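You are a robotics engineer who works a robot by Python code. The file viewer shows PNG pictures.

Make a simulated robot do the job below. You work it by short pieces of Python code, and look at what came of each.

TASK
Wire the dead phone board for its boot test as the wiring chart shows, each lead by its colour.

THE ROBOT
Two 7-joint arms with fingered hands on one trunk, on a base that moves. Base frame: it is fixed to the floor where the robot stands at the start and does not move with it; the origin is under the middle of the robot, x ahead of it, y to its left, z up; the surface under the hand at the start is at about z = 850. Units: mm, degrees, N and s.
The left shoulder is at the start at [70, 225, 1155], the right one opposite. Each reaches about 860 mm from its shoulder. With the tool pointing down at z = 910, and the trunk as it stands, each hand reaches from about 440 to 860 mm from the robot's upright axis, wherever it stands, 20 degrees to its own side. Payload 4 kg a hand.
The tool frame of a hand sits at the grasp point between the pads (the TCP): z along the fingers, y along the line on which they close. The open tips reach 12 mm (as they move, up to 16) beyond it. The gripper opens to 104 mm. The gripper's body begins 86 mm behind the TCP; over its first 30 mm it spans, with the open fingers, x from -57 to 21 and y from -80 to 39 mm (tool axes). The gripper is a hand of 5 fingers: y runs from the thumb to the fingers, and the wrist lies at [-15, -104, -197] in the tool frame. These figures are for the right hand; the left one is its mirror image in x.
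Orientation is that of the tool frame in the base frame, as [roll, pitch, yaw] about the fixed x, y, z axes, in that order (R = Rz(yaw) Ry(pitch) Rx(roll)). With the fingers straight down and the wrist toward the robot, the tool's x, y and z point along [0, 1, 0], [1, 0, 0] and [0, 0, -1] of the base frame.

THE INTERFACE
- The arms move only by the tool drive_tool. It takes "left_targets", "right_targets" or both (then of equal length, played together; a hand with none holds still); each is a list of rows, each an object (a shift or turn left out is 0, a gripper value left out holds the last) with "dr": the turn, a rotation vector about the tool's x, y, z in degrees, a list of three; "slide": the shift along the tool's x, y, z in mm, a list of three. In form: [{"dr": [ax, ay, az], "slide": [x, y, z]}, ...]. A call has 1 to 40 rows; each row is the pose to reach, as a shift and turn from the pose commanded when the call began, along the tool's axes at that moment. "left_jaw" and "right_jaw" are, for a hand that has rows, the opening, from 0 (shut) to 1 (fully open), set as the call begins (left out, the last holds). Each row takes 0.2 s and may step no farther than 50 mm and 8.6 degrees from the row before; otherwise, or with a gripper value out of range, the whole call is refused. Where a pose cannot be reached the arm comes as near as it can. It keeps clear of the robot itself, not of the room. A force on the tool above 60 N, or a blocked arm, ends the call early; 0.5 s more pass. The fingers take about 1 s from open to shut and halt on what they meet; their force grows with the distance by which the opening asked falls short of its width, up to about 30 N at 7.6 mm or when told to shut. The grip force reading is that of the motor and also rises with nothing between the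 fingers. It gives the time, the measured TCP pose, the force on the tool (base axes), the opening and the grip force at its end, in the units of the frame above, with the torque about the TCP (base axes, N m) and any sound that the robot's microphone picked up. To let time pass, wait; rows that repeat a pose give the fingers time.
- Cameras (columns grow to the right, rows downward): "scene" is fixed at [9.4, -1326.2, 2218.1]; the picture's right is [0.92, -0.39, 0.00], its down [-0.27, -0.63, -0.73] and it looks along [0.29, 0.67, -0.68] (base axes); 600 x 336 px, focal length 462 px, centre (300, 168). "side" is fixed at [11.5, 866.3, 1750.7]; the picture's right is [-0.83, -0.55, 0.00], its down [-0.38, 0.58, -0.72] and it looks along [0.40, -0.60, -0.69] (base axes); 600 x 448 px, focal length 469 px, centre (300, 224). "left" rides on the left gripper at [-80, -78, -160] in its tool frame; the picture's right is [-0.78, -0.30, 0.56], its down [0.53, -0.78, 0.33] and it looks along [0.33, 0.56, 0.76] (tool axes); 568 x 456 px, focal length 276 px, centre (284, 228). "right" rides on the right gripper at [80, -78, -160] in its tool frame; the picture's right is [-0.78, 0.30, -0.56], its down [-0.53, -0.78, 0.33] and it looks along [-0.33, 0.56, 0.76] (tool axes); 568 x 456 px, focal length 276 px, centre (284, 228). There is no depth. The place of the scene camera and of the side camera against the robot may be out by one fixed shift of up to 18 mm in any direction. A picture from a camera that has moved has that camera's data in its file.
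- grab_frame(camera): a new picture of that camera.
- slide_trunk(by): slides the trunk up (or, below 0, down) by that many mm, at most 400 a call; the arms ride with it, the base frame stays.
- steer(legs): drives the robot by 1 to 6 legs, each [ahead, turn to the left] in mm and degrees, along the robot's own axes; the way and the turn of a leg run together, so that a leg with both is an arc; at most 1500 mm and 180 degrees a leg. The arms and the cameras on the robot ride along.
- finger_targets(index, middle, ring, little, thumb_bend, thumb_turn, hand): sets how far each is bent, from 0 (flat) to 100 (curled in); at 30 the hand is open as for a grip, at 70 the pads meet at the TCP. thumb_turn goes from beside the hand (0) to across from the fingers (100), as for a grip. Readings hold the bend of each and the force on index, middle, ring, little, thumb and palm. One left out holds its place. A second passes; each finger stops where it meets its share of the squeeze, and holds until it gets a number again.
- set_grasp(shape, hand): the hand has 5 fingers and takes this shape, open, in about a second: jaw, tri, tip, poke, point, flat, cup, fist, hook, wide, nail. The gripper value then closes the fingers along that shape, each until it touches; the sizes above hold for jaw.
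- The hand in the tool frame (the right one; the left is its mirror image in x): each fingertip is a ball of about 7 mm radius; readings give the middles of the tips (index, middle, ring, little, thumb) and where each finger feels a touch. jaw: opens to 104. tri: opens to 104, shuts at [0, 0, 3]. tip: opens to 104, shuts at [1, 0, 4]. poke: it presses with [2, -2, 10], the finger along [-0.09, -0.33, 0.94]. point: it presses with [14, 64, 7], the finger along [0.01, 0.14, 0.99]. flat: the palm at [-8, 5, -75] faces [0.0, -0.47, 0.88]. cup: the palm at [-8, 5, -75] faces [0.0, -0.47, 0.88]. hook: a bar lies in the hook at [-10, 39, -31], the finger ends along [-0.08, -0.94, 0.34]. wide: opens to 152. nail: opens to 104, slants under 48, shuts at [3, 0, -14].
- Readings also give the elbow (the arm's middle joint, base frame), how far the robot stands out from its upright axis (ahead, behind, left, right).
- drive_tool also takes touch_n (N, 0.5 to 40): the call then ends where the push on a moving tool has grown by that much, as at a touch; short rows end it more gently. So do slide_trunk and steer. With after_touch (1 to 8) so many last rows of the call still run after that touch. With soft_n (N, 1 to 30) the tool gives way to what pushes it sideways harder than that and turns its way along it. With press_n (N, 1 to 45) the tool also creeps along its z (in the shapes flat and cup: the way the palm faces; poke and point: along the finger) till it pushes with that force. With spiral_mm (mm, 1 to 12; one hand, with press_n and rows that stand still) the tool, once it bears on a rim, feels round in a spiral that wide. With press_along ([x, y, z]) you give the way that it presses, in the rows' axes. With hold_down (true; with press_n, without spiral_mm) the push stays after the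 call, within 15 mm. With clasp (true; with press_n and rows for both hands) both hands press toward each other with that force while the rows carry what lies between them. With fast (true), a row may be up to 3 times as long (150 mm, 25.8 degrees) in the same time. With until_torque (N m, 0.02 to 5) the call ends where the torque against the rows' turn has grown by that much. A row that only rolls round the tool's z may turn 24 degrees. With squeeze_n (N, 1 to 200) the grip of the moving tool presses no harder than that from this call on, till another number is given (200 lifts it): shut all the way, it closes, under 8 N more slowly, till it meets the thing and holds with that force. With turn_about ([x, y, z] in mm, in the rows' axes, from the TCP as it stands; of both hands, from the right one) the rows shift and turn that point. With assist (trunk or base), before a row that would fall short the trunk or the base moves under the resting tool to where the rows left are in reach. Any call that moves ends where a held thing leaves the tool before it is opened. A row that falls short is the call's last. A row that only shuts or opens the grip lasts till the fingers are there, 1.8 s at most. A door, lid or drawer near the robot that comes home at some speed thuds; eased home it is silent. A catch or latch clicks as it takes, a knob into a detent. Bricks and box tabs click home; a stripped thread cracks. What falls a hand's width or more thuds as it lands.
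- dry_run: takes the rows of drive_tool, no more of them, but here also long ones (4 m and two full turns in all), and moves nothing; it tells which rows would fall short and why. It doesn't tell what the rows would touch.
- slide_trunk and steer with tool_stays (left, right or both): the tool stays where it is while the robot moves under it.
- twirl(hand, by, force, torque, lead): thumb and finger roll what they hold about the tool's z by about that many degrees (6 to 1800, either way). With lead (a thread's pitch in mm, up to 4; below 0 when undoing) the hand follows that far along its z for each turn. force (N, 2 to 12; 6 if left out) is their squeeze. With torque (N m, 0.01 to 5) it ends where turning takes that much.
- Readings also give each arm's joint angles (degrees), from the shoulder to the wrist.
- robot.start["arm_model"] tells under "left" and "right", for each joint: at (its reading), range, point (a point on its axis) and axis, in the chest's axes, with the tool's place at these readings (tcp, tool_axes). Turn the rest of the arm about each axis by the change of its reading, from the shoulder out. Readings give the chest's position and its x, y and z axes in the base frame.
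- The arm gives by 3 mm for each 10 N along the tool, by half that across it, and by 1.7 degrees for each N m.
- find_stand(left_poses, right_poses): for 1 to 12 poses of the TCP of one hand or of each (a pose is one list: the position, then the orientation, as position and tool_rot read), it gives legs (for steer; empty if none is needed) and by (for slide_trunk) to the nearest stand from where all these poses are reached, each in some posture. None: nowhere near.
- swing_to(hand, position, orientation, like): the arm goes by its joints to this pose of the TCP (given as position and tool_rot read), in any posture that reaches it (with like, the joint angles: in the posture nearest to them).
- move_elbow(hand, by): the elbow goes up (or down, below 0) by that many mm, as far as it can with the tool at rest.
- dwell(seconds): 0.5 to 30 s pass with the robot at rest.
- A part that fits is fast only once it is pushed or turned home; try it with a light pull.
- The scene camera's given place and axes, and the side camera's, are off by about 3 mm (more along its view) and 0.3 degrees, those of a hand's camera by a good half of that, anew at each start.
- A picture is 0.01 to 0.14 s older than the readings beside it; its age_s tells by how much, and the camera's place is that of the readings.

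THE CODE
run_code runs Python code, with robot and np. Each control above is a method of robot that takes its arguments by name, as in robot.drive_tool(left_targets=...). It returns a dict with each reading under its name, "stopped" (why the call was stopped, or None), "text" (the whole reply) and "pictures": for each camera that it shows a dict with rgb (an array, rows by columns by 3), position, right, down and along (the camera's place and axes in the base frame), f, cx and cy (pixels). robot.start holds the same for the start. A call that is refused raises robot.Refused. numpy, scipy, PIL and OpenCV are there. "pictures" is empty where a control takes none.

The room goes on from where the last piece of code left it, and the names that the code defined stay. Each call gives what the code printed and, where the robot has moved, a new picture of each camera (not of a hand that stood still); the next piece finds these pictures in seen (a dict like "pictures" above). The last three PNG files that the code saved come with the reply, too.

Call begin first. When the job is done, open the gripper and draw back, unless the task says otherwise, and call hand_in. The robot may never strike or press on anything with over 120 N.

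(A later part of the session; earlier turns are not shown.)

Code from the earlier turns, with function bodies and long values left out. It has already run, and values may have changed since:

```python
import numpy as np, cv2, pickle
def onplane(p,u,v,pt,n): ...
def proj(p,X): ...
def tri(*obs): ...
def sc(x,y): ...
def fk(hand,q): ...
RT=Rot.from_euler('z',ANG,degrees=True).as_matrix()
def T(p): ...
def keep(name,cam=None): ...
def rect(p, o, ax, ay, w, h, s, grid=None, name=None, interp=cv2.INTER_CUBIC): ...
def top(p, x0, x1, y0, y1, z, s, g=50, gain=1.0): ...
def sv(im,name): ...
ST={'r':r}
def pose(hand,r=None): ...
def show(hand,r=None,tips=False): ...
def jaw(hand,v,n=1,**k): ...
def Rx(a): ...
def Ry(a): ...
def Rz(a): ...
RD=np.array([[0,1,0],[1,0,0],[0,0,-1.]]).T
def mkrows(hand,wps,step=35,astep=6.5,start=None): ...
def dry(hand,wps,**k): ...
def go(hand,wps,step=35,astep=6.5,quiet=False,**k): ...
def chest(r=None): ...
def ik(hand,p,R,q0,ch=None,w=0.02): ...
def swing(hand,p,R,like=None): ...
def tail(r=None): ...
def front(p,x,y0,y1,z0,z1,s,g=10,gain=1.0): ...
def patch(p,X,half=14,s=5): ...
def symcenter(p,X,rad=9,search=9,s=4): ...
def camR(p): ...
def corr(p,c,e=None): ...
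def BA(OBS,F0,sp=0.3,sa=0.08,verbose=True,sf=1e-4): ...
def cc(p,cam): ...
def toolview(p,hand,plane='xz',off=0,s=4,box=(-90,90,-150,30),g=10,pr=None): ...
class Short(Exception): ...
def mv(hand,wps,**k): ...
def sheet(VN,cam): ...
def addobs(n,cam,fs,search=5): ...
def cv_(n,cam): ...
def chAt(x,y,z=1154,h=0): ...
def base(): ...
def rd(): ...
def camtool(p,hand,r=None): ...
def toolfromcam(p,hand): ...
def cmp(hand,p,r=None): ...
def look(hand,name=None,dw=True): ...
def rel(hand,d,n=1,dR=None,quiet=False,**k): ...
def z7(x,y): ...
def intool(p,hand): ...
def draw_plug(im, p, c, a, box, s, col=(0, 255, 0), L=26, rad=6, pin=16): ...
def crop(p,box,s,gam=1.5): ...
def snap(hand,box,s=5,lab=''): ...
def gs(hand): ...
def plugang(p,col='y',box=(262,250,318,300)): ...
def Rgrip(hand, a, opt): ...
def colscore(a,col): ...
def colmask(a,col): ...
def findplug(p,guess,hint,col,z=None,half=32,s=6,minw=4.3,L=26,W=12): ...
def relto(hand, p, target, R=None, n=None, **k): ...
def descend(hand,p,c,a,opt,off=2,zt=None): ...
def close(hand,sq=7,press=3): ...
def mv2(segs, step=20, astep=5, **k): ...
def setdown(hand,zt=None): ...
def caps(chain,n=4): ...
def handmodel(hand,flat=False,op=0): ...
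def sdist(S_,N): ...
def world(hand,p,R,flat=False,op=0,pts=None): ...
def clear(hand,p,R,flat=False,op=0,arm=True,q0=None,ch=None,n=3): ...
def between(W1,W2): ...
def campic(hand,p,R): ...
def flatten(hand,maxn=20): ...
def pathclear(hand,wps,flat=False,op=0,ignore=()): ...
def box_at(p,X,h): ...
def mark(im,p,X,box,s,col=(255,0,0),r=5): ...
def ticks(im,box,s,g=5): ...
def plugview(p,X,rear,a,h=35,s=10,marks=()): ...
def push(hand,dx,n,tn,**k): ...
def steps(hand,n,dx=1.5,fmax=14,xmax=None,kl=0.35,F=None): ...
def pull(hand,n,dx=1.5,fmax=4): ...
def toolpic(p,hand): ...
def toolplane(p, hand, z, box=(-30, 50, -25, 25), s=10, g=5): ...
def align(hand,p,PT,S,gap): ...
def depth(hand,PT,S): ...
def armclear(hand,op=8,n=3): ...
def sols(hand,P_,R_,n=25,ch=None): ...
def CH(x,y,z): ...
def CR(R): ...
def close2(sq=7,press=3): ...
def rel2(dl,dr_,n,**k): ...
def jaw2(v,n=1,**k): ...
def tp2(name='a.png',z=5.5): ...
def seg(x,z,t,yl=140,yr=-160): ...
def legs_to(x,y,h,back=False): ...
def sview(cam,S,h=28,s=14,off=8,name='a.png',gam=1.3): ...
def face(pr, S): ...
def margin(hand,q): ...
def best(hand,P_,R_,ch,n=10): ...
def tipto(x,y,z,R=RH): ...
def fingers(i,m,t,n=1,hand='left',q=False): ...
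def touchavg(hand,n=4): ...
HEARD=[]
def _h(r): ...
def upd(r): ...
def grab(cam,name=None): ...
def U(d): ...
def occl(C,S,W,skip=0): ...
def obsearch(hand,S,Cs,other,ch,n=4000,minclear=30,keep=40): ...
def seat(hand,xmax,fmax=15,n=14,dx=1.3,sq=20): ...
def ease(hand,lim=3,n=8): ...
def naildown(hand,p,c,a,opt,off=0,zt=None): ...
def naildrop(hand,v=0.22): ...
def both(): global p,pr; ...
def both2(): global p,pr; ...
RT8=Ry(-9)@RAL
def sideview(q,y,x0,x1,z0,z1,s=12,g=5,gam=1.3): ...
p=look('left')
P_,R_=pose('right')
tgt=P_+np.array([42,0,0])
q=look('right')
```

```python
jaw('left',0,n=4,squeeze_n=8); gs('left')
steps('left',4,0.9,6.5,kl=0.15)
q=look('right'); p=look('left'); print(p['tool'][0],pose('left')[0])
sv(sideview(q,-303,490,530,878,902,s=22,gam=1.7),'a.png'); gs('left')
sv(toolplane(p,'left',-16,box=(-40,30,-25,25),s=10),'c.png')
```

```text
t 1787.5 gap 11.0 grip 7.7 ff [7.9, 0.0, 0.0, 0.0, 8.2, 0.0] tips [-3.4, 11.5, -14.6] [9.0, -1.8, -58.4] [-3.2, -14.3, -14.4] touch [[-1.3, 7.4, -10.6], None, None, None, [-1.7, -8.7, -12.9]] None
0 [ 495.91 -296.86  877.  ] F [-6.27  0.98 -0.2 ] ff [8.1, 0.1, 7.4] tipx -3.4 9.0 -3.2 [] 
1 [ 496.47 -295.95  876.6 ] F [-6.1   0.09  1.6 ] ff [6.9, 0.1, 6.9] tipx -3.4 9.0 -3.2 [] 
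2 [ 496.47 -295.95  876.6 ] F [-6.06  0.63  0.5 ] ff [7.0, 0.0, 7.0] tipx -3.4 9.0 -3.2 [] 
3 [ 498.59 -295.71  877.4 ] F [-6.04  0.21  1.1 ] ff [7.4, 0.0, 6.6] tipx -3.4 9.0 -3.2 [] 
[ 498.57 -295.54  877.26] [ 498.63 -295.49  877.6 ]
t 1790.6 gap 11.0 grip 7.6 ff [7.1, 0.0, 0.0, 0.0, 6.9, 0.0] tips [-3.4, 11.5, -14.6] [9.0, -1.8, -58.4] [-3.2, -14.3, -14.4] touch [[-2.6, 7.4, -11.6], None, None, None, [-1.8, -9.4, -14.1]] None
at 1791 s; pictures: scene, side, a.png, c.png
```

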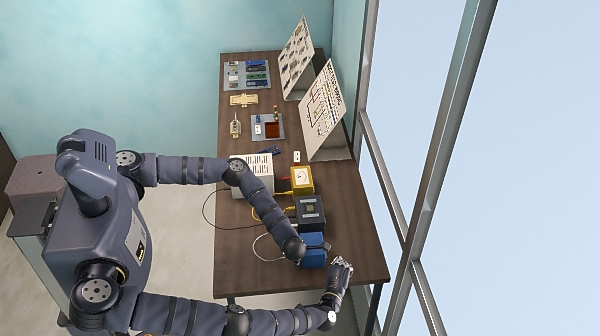

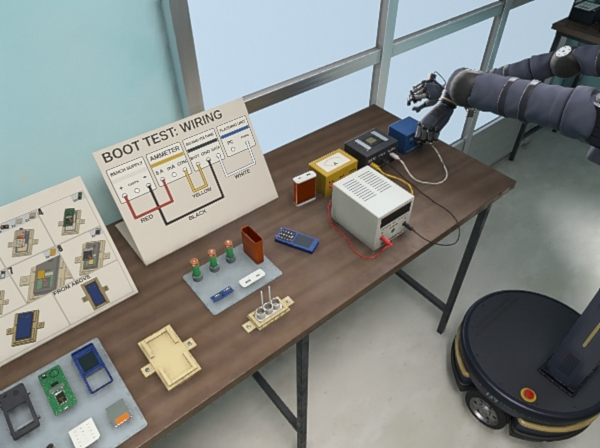

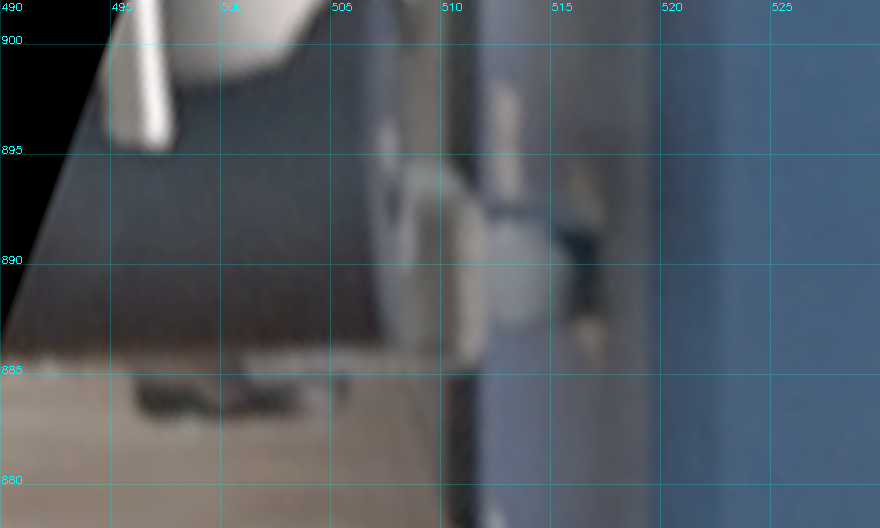

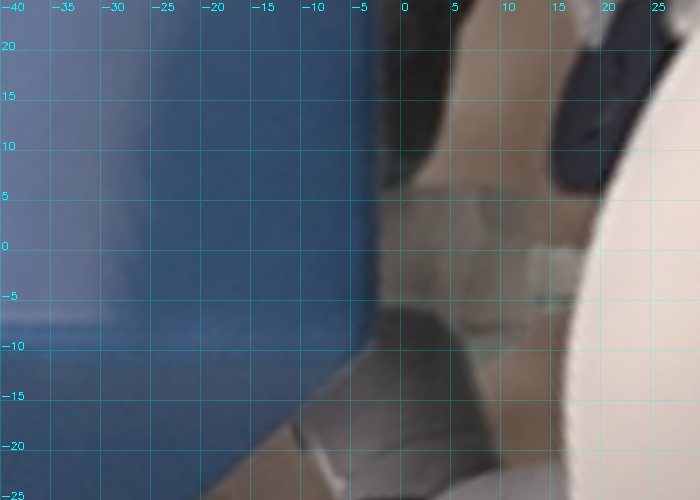

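```python
print(armclear('left',op=0,n=4))
steps('left',4,1.0,9,kl=0.15)
q=look('right'); p=look('left'); print(p['tool'][0],pose('left')[0])
sv(sideview(q,-303,490,530,878,902,s=22,gam=1.7),'a.png'); gs('left')
sv(toolplane(p,'left',-16,box=(-40,30,-25,25),s=10),'c.png')
```

```text
[(-0.9, 'index', 'flash'), (14.0, 'middle', 'table'), (54.6, 'thumb', 'apronR'), (67.9, 'middle', 'fixture')]
0 [ 498.75 -295.87  878.1 ] F [-6.97 -0.49  1.3 ] ff [7.2, 0.0, 7.2] tipx -3.4 9.0 -2.3 [] 
1 [ 499.79 -295.86  876.8 ] F [-6.57  0.26  0.4 ] ff [8.1, 0.0, 7.5] tipx -3.4 9.0 -2.3 [] 
2 [ 500.64 -295.91  877.5 ] F [-8.25  0.26  0.7 ] ff [8.2, 0.0, 8.3] tipx -3.4 9.0 -2.3 [] 
3 [ 500.77 -295.97  877.2 ] F [-8.1  0.1  1.1] ff [8.2, 0.0, 8.3] tipx -3.4 9.0 -2.3 [] 
[ 501.46 -296.28  877.01] [ 501.09 -295.98  877.2 ]
t 1793.4 gap 11.0 grip 8.3 ff [8.1, 0.1, 0.1, 0.0, 8.3, 0.0] tips [-3.4, 11.5, -14.6] [9.0, -1.8, -58.4] [-2.3, -14.6, -14.4] touch [[-1.1, 7.0, -11.4], None, None, None, [-1.7, -8.0, -14.4]] None
at 1793 s; pictures: scene, left, side, a.png, c.png
```

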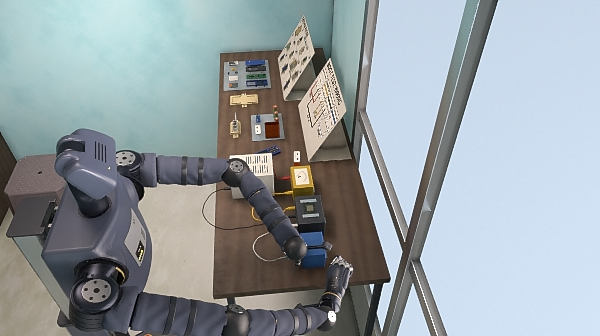

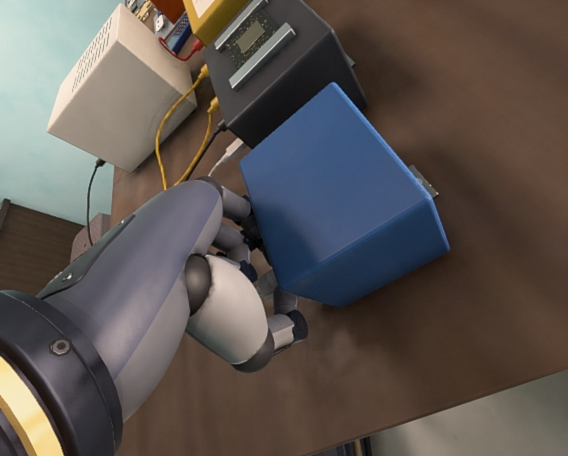

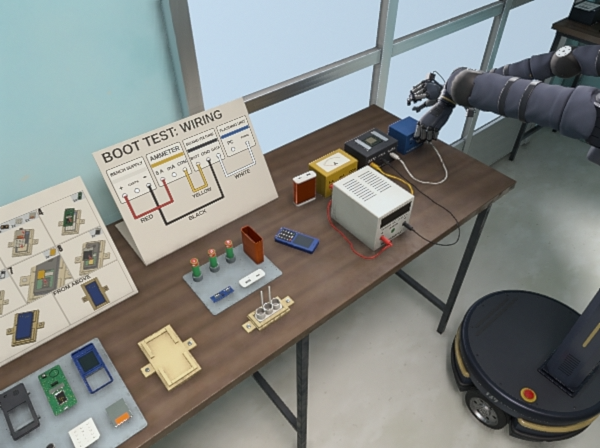

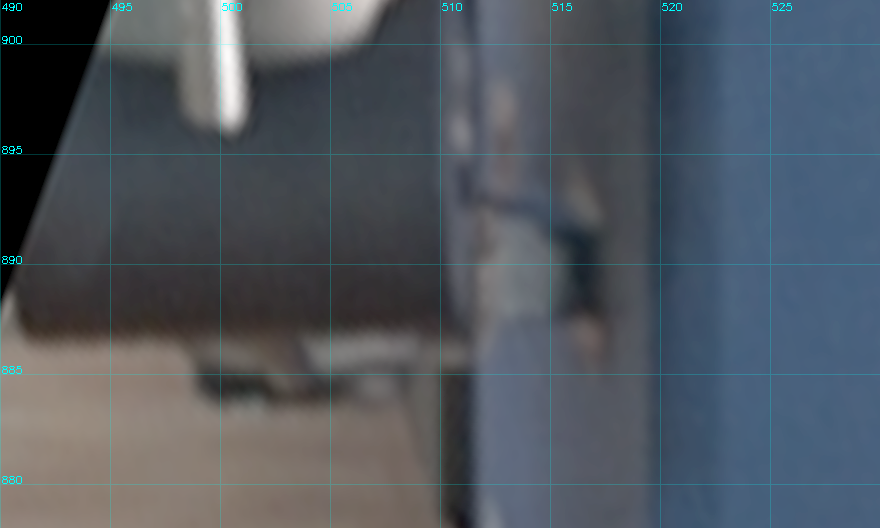

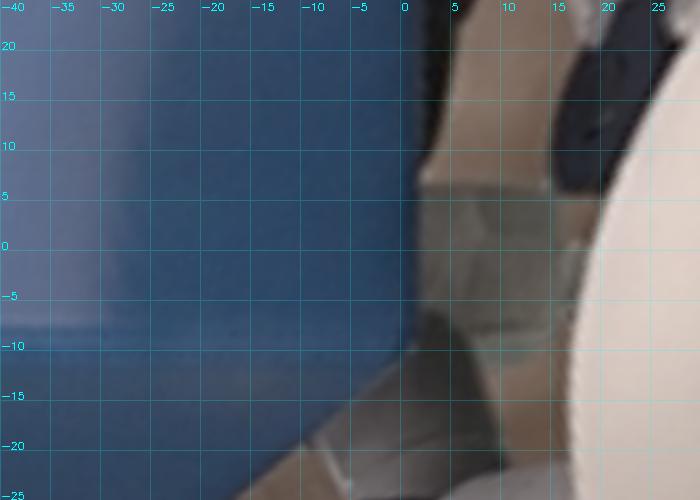

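```python
ease('left',lim=1.5)
jaw('left',0.27,n=4); gs('left')
rel('left',[-3,0,0],1,quiet=True)
rel('left',[-4,0,45],4,quiet=True); gs('left')
q=look('right'); p=look('left'); print(p['tool'][0],pose('left')[0])
sv(sideview(q,-303,485,530,875,902,s=20,gam=1.7),'a.png')
sv(top(p,460,530,-330,-265,893,10,5,1.5),'b.png')
```

```text
eased [ 0.88 -1.82 -0.3 ]
t 1796.8 gap 27.6 grip 0.1 ff [0.1, 0.0, 0.1, 0.0, 0.1, 0.0] tips [-1.4, 21.2, -14.1] [9.6, -4.0, -46.3] [-2.0, -23.5, -15.2] touch None None
t 1798.6 gap 27.6 grip 0.1 ff [0.0, 0.1, 0.0, 0.1, 0.0, 0.0] tips [-1.4, 21.2, -14.1] [9.6, -4.0, -46.3] [-2.0, -23.5, -15.2] touch None None
[ 491.24 -295.33  922.32] [ 490.59 -295.58  922.1 ]
at 1800 s; pictures: scene, left, side, a.png, b.png
```

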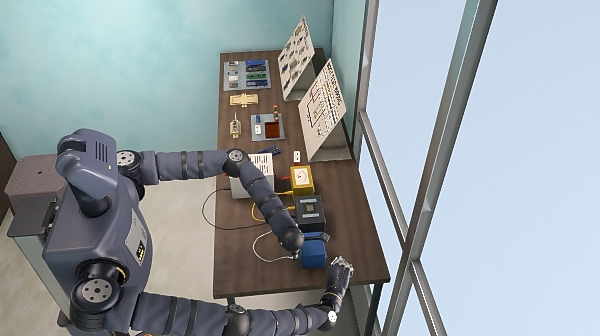

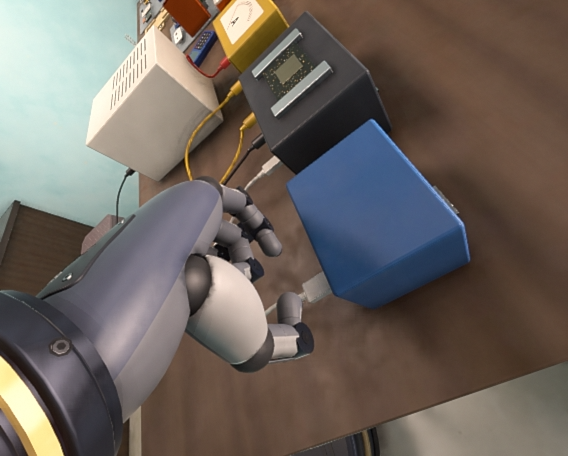

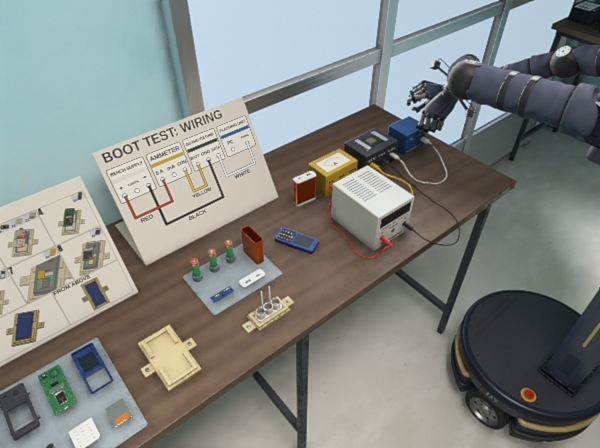

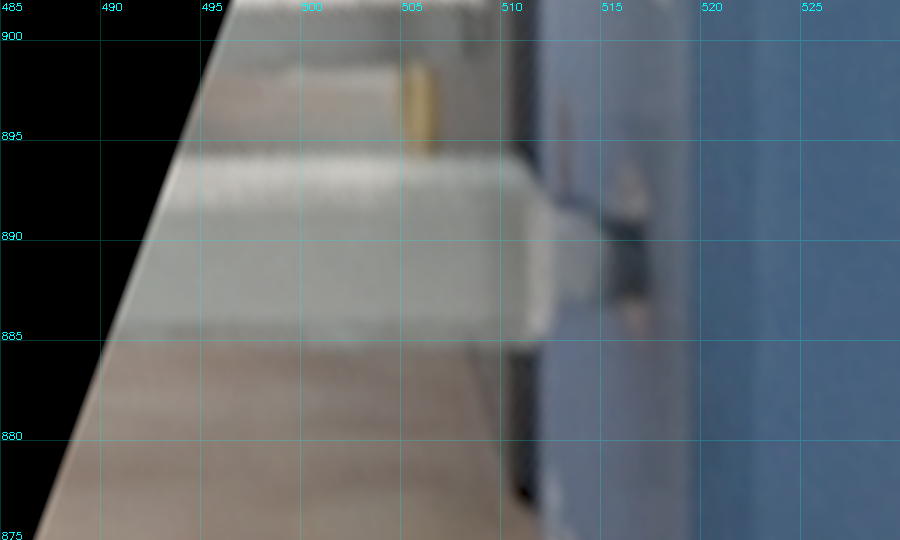

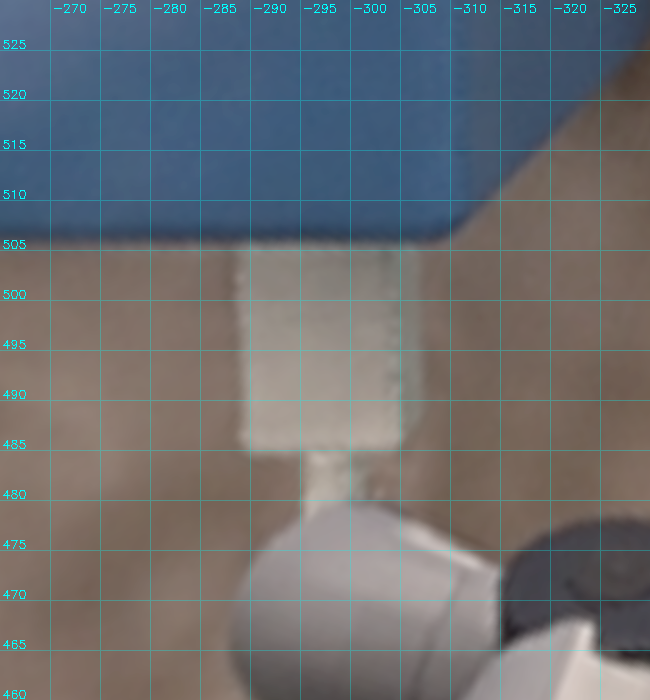

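```python
rel('left',[-10,0,15],2,quiet=True)
upd(robot.set_grasp(shape='tri',hand='left')); jaw('left',0.27,n=5); gs('left')
G=np.array([485.5,-296.6,888.6])-RT8@np.array([12,0,3.5]); print(G, RT8[:,2])
p=look('left'); relto('left',p,G+np.array([-4,0,24]),RT8); show('left')
p=look('left'); print(p['tool'][0]); print(armclear('left',op=6))
sv(top(p,460,530,-330,-265,893,10,5,1.5),'b.png')
```

```text
t 1803.8 gap 27.5 grip 0.0 ff [0.0, 0.1, 0.1, 0.0, 0.1, 0.1] tips [-7.9, 20.3, 4.0] [8.9, 20.9, 4.2] [-0.1, -21.8, 3.0] touch None None
[ 496.8  -296.6   893.93] [ 0.16  0.   -0.99]
left t 1805.1 pos [ 492.58 -297.58  918.  ] x [-0.988, 0.002, -0.151] z [0.151, 0.005, -0.988] F [ 0.07  0.13 -0.2 ] gap 27.5 grip 0.0 stop None
   q [85.9, 10.6, -108.8, 77.9, -110.4, 102.5, -17.9] elbow [ 316.12 -139.61 1215.  ]
[ 492.37 -297.51  918.37]
[(7.9, 'index', 'flash'), (53.6, 'middle', 'table'), (72.5, 'middle', 'fixture')]
at 1806 s; pictures: scene, left, side, b.png
```

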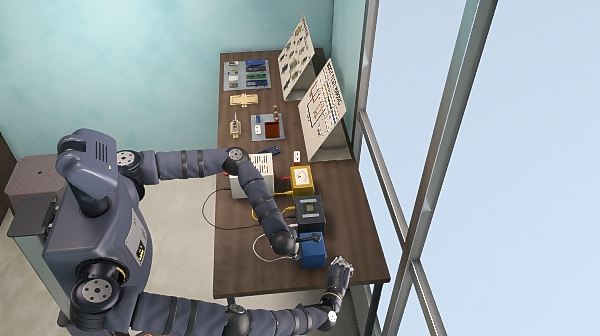

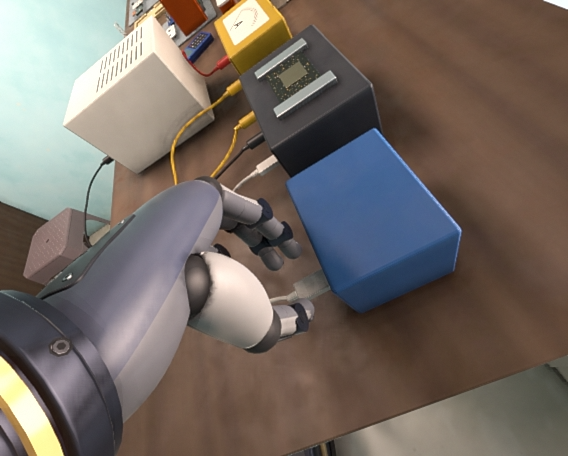

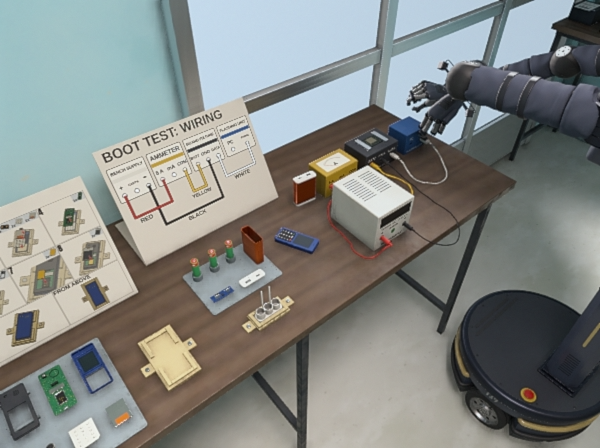

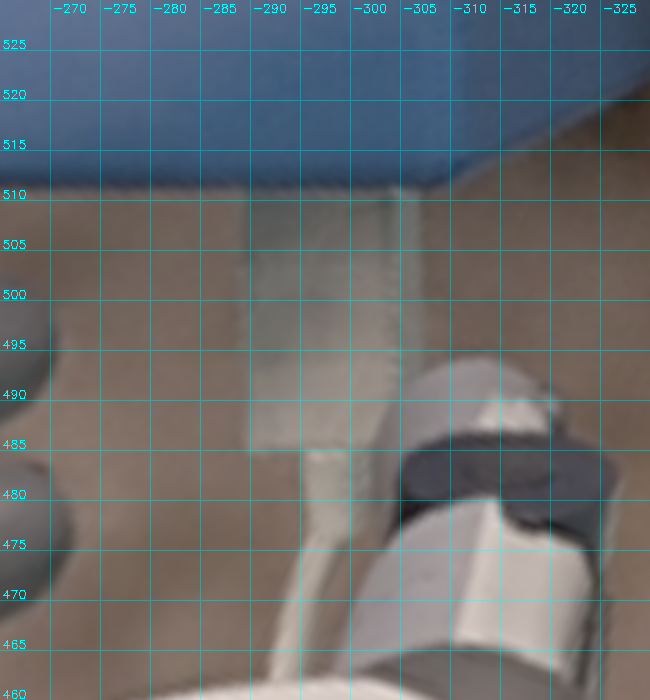

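```python
G=np.array([485.3,-296.9,888.6])-RT8@np.array([10.5,-0.7,3.5]); print(G)
relto('left',p,G+np.array([-1,0,8]),RT8,n=3); p=look('left'); relto('left',p,G,RT8,n=3,touch_n=3); show('left'); gs('left')
p=look('left'); q=look('right'); print(p['tool'][0]); print(armclear('left',op=6))
sv(toolplane(p,'left',-0.5,box=(-30,35,-28,28),s=10),'b.png')
sv(sideview(q,-310,485,530,872,905,s=20,gam=1.7),'a.png')
```

```text
[ 495.12 -296.2   893.7 ]
left t 1808.2 pos [ 495.03 -295.35  894.4 ] x [-0.988, 0.0, -0.156] z [0.156, -0.005, -0.988] F [-0.3   0.95 -0.8 ] gap 27.5 grip 0.1 stop None
   q [83.7, 10.3, -109.9, 75.8, -112.1, 99.8, -18.0] elbow [ 317.21 -145.14 1204.8 ]
t 1808.2 gap 27.5 grip 0.1 ff [0.0, 0.1, 0.0, 0.0, 0.0, 0.0] tips [-7.9, 20.3, 4.0] [8.9, 20.9, 4.2] [-0.1, -21.8, 3.0] touch None None
[ 495.2  -295.47  894.15]
[(5.4, 'index', 'flash'), (29.4, 'middle', 'table'), (66.2, 'middle', 'fixture')]
at 1809 s; pictures: scene, left, side, b.png, a.png
```

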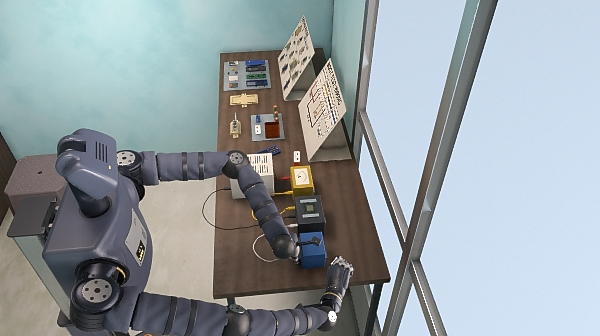

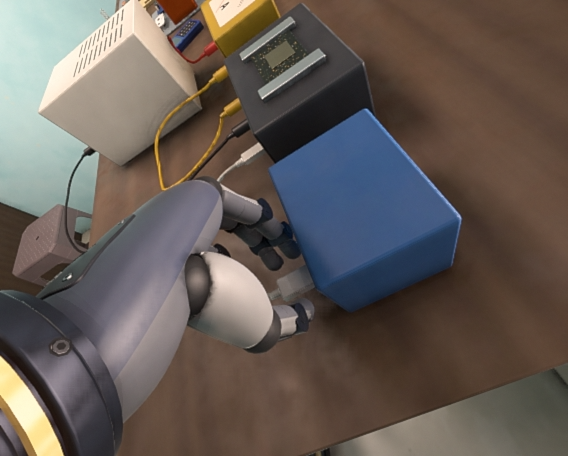

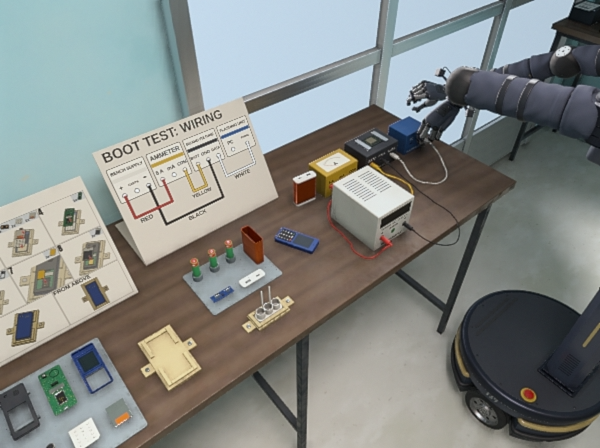

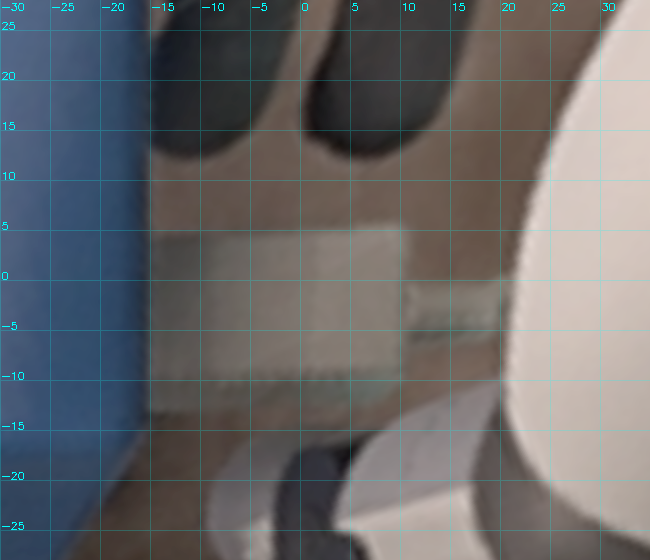

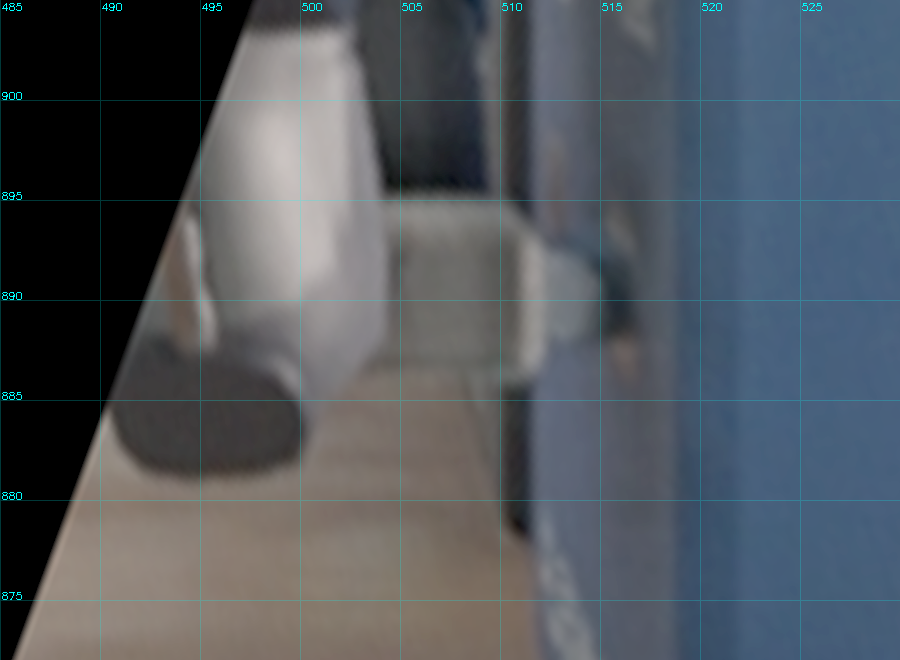

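```python
rel('left',[0,-1.1,-0.3],1,quiet=True)
jaw('left',0,n=8,squeeze_n=8); gs('left'); print(RT.T@np.array(ST['r']['left_wrist_force']))
jaw('left',0,n=6,squeeze_n=19); gs('left'); print(RT.T@np.array(ST['r']['left_wrist_force']))
p=look('left'); q=look('right'); print(p['tool'][0])
sv(toolplane(p,'left',-0.5,box=(-30,35,-28,28),s=10),'b.png')
sv(sideview(q,-303,485,530,872,905,s=20,gam=1.7),'a.png')
```

```text
t 1812.0 gap 9.2 grip 8.4 ff [6.3, 3.2, 0.1, 0.1, 7.8, 0.0] tips [-9.1, 11.7, 5.0] [9.0, 10.9, 4.3] [-0.5, -14.8, 3.3] touch [[-10.0, 6.9, 4.8], [9.3, 5.8, 3.5], None, None, [-0.2, -10.1, 2.6]] None
[-0.21  2.03  0.3 ]
t 1813.3 gap 8.1 grip 18.5 ff [12.7, 8.3, 0.0, 0.0, 18.5, 0.0] tips [-10.4, 10.9, 5.3] [9.2, 10.0, 4.3] [0.2, -12.8, 3.5] touch [[-11.3, 7.4, 5.6], [9.8, 5.7, 3.4], None, None, [0.4, -9.7, 2.7]] None
[-0.9   2.23  0.3 ]
[ 495.72 -296.13  893.63]
at 1814 s; pictures: scene, left, side, b.png, a.png
```

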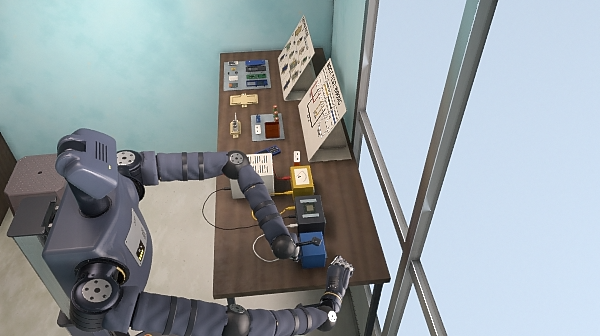

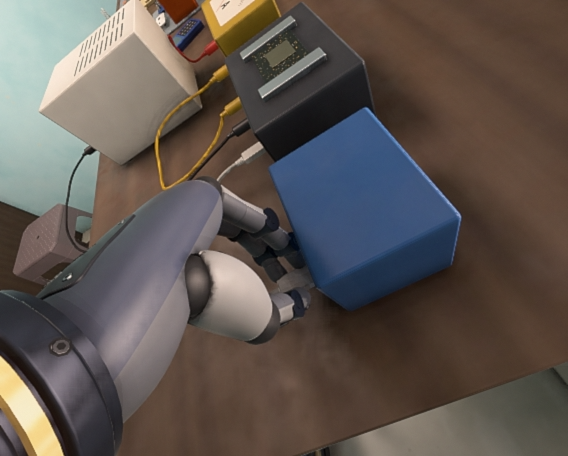

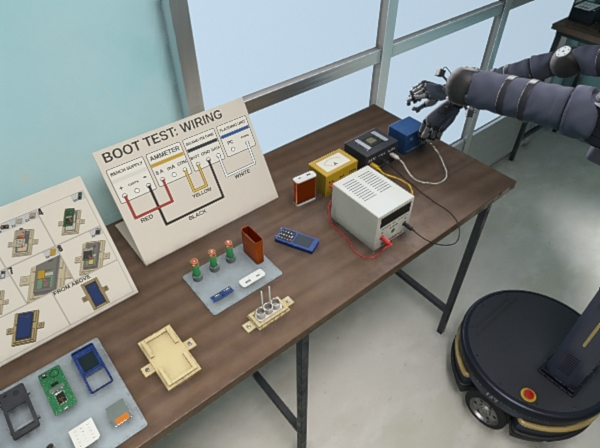

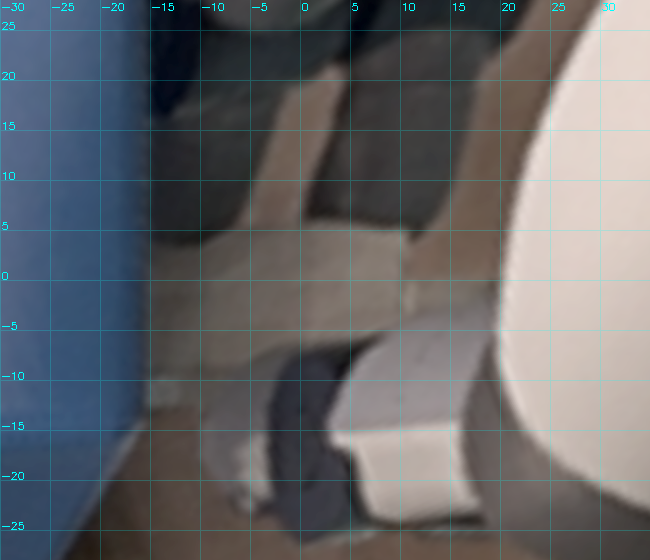

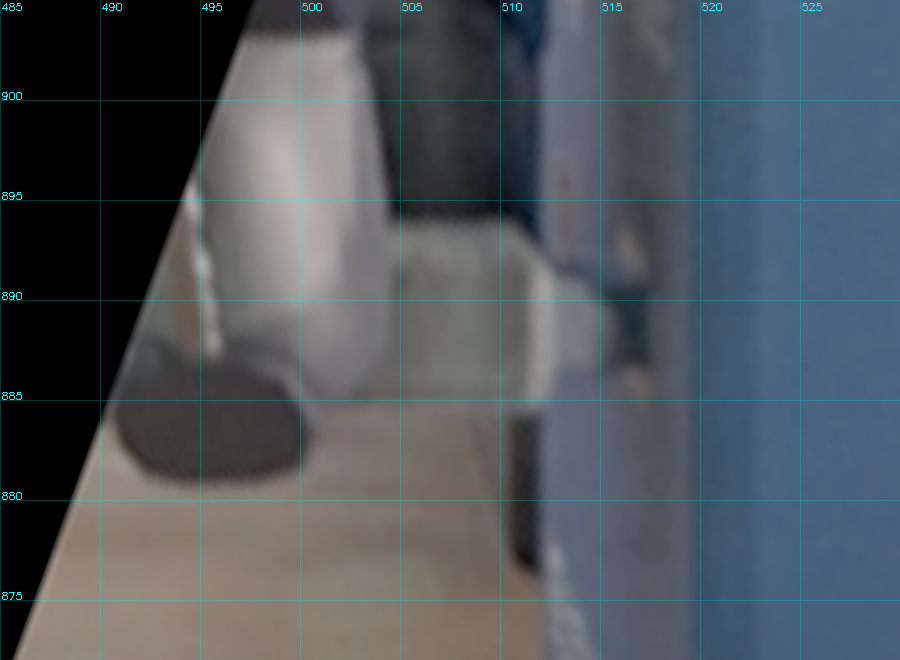

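```python
n0=len(HEARD)
for i in range(10):
    steps('left',1,1.1,20,kl=0.15)
    F=RT.T@np.array(ST['r']['left_wrist_force'])
    if len(HEARD)>n0 or -F[0]>19 or pose('left')[0][0]>504: break
gs('left')
p=look('left'); q=look('right'); print(p['tool'][0], HEARD[n0:])
sv(toolplane(p,'left',-0.5,box=(-30,35,-28,28),s=10),'b.png')
sv(sideview(q,-303,485,530,872,905,s=20,gam=1.7),'a.png')
```

```text
0 [ 496.6  -297.38  893.7 ] F [-1.57  2.02  0.5 ] ff [12.5, 8.1, 18.9] tipx -10.4 9.2 0.3 [] 
0 [ 495.95 -296.32  895.  ] F [-2.72  1.67  0.  ] ff [12.3, 8.5, 19.0] tipx -9.1 9.2 0.3 [] 
0 [ 496.42 -295.13  894.3 ] F [-4.88  2.56  0.4 ] ff [12.6, 8.8, 19.1] tipx -8.9 8.7 1.2 [] 
0 [ 497.47 -293.44  894.8 ] F [-7.39  2.2   0.2 ] ff [12.0, 8.6, 18.8] tipx -8.5 8.2 1.2 [] 
0 [ 498.   -293.48  894.9 ] F [-9.23  1.73  1.  ] ff [11.9, 8.7, 19.0] tipx -8.5 8.2 1.2 [] 
0 [ 498.   -293.48  894.6 ] F [-7.94 -0.06  0.5 ] ff [10.8, 8.4, 19.4] tipx -8.0 8.2 1.2 [] 
0 [ 497.73 -294.3   894.2 ] F [-8.47  0.29  0.2 ] ff [11.2, 7.9, 19.1] tipx -7.4 8.2 1.2 [] 
0 [ 498.91 -294.04  894.8 ] F [-11.51   0.29   1.  ] ff [11.1, 8.1, 19.2] tipx -7.4 8.2 1.2 [] 
>>> 1819.1 heard: snap
0 [ 502.21 -294.89  895.1 ] F [-8.07  0.    1.1 ] ff [11.9, 7.9, 19.4] tipx -7.4 8.2 0.0 ['heard: snap'] 
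t 1819.1 gap 7.2 grip 18.7 ff [11.9, 7.9, 0.1, 0.0, 19.4, 0.0] tips [-7.4, 10.8, 4.6] [8.2, 9.2, 4.0] [0.0, -15.5, 2.2] touch [[-6.6, 6.0, 4.1], [8.1, 5.0, 4.4], None, None, [-0.3, -11.9, 2.7]] None
[ 501.7  -295.62  894.54] [(1819.1, 'heard: snap')]
at 1820 s; pictures: scene, left, side, b.png, a.png
```

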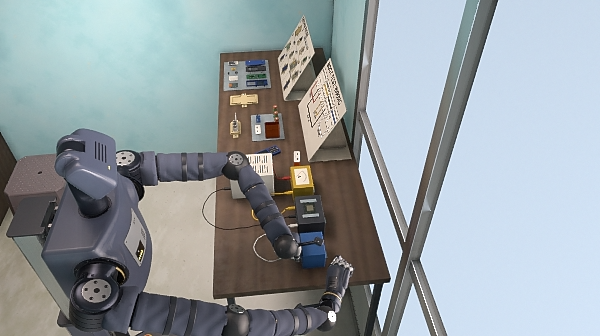

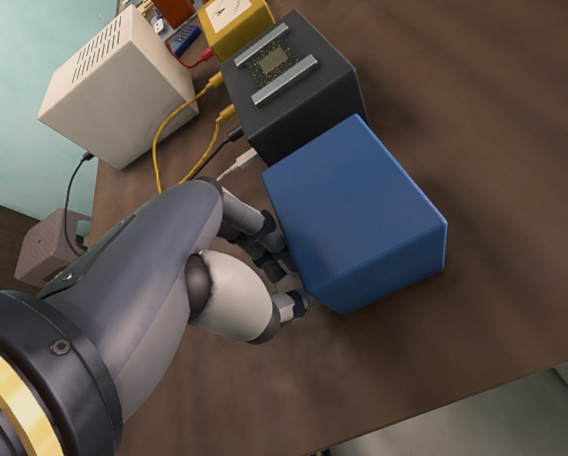

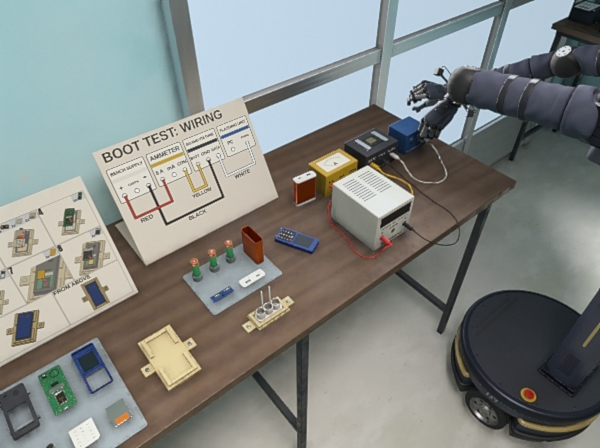

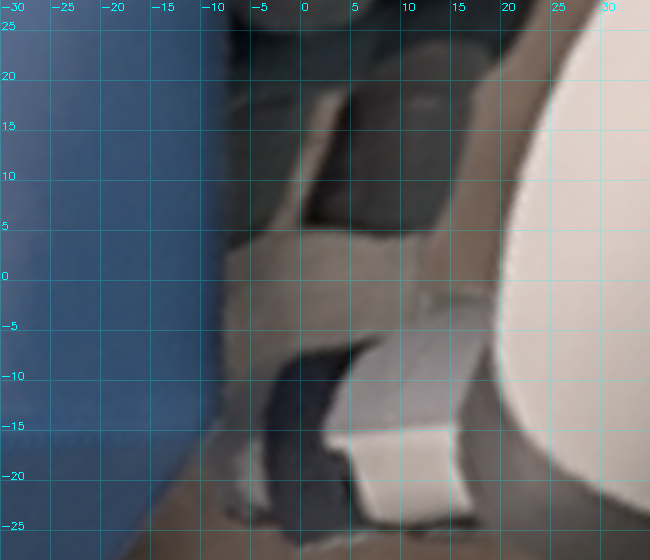

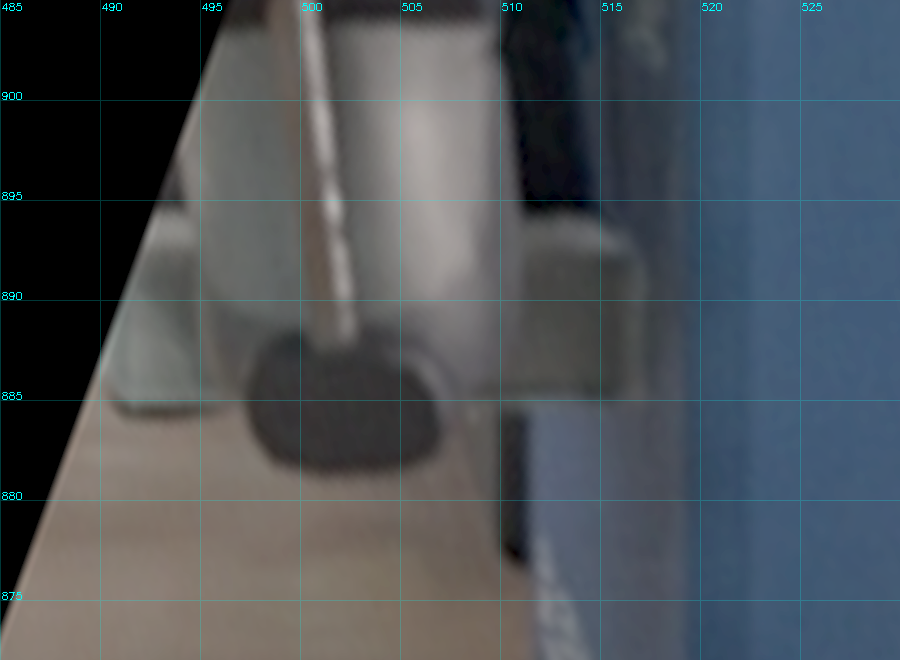

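```python
steps('left',3,0.9,11.5,kl=0.15)
ease('left',lim=2)
jaw('left',0.3,n=6); gs('left'); print(RT.T@np.array(ST['r']['left_wrist_force']))
rel('left',[-5,0,3],1,quiet=True)
rel('left',[-14,0,45],4,quiet=True); gs('left')
q=look('right'); p=look('left'); print(p['tool'][0])
sv(sideview(q,-303,485,530,872,905,s=20,gam=1.7),'a.png')
sv(top(p,460,530,-330,-265,893,10,5,1.5),'b.png'); print(HEARD[-3:])
```

```text
0 [ 502.22 -296.26  893.7 ] F [-8.95 -1.53  0.6 ] ff [11.6, 7.8, 19.4] tipx -7.4 9.7 0.2 [] 
1 [ 503.43 -294.1   894.8 ] F [-9.25  1.1   0.9 ] ff [13.0, 7.7, 18.9] tipx -7.4 9.9 0.8 [] 
2 [ 503.81 -293.98  894.7 ] F [-11.32   0.35   0.1 ] ff [14.0, 7.8, 18.8] tipx -7.4 9.9 1.8 [] 
eased [ 0.18 -0.26 -1.1 ]
t 1825.4 gap 29.8 grip 0.1 ff [0.3, 0.0, 0.1, 0.0, 0.0, 0.0] tips [-8.3, 23.3, 4.8] [8.6, 21.6, 3.9] [1.1, -24.1, 3.3] touch None None
[-0.38 -0.12 -0.1 ]
t 1827.4 gap 29.8 grip 0.0 ff [0.1, 0.0, 0.0, 0.0, 0.0, 0.0] tips [-8.3, 23.3, 4.8] [8.6, 21.6, 3.9] [1.1, -24.1, 3.3] touch None None
[ 482.29 -294.34  943.4 ]
[(1446.4, 'heard: snap'), (1725.7, 'heard: snap'), (1819.1, 'heard: snap')]
at 1828 s; pictures: scene, left, side, a.png, b.png
```

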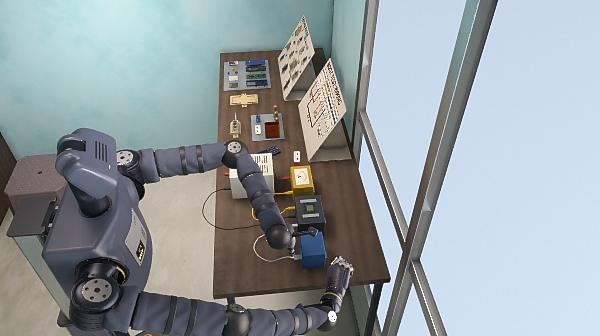

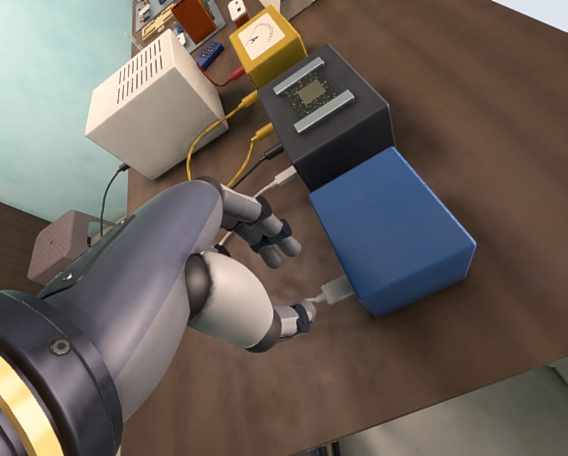

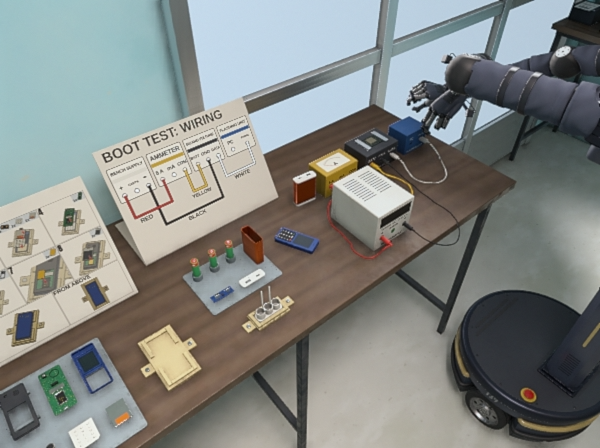

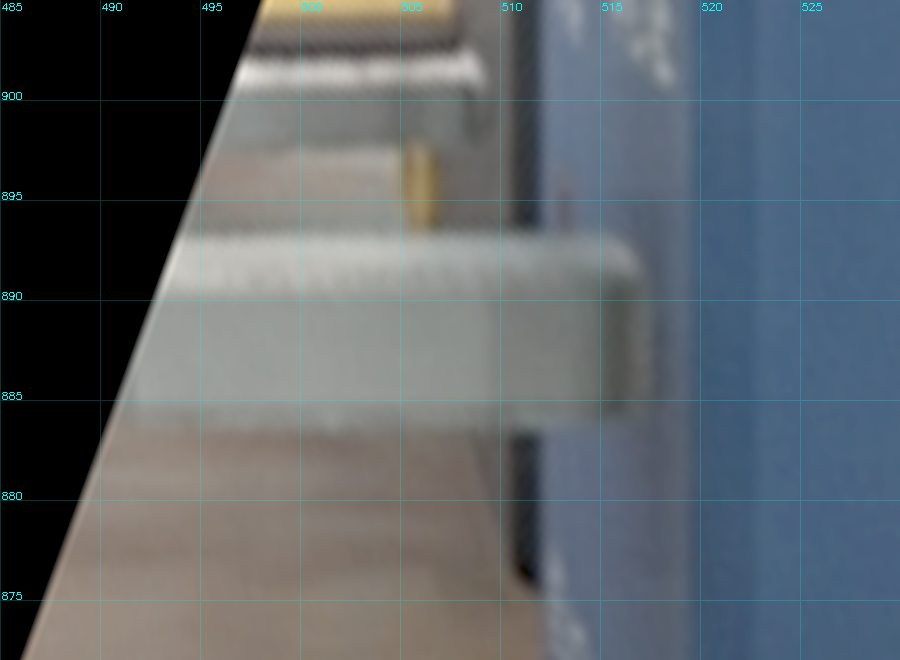

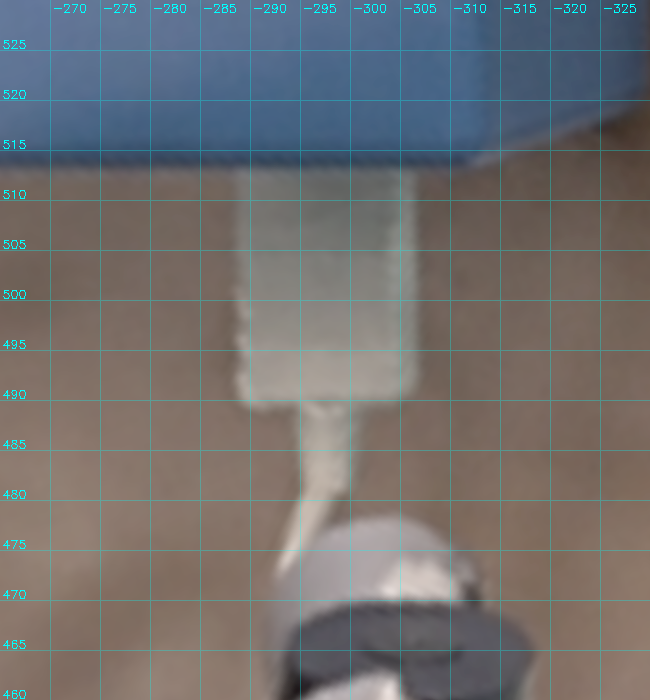

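```python
P_,R_=pose('right'); w=[(P_+np.array([-10,-40,60]),R_),(P_+np.array([-90,-200,170]),R_)]
print(pathclear('right',w,op=8)); mv('right',w,step=30)
P_,R_=pose('left')
w=[(P_+np.array([-30,0,50]),R_),(np.array([400,-250,1010]),Rz(30)@RD)]
print(pathclear('left',w,op=8)); print(dry('left',w)['text'][:200])
mv('left',w,step=30); print(armclear('left'))
p=look('left'); print(p['position'])
sv(crop(p,(0,0,568,456),2,1.2),'a.png')
```

```text
[(38.7, 'thumb', 'table'), (118.7, 'index', 'flash')]
right t 1831.1 pos [ 564.02 -585.46 1076.9 ] x [-0.816, 0.387, -0.429] z [0.578, 0.552, -0.601] F [ 0.79 -0.17 -0.2 ] gap 30.2 grip 0.1 stop None
   q [99.1, 52.7, -125.4, 83.8, 37.5, 40.7, 26.4] elbow [ 204.6  -888.24 1269.7 ]
   err [-1.88  0.34  1.5 ] [-0.08  0.04  0.06]
[(27.7, 'index', 'flash'), (80.7, 'index', 'flash')]
every row is in reach
left fingertips at the last pose, as now bent (base frame): [[332.0, -360.0, 1006.0], [328.0, -344.0, 1006.0], [296.0, -334.0, 1066.0], [292.0, -323.0, 1072.0], [285.0, -363.0, 1
left t 1834.0 pos [ 401.42 -250.04 1010.8 ] x [-0.497, 0.868, -0.009] z [0.003, -0.008, -1.0] F [ 0.19  0.06 -0.2 ] gap 29.8 grip 0.0 stop None
   q [108.3, 35.8, -119.1, 125.4, -121.3, 85.2, -56.5] elbow [ 257.23   -5.35 1329.  ]
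   err [ 1.42 -0.04  0.8 ] [-0.48 -0.16 -0.2 ]
[(116.9, 'index', 'flash'), (127.1, 'middle', 'fixture'), (143.3, 'middle', 'clamps')]
[ 374.44 -355.91 1172.34]
at 1834 s; pictures: scene, right, left, side, a.png
```

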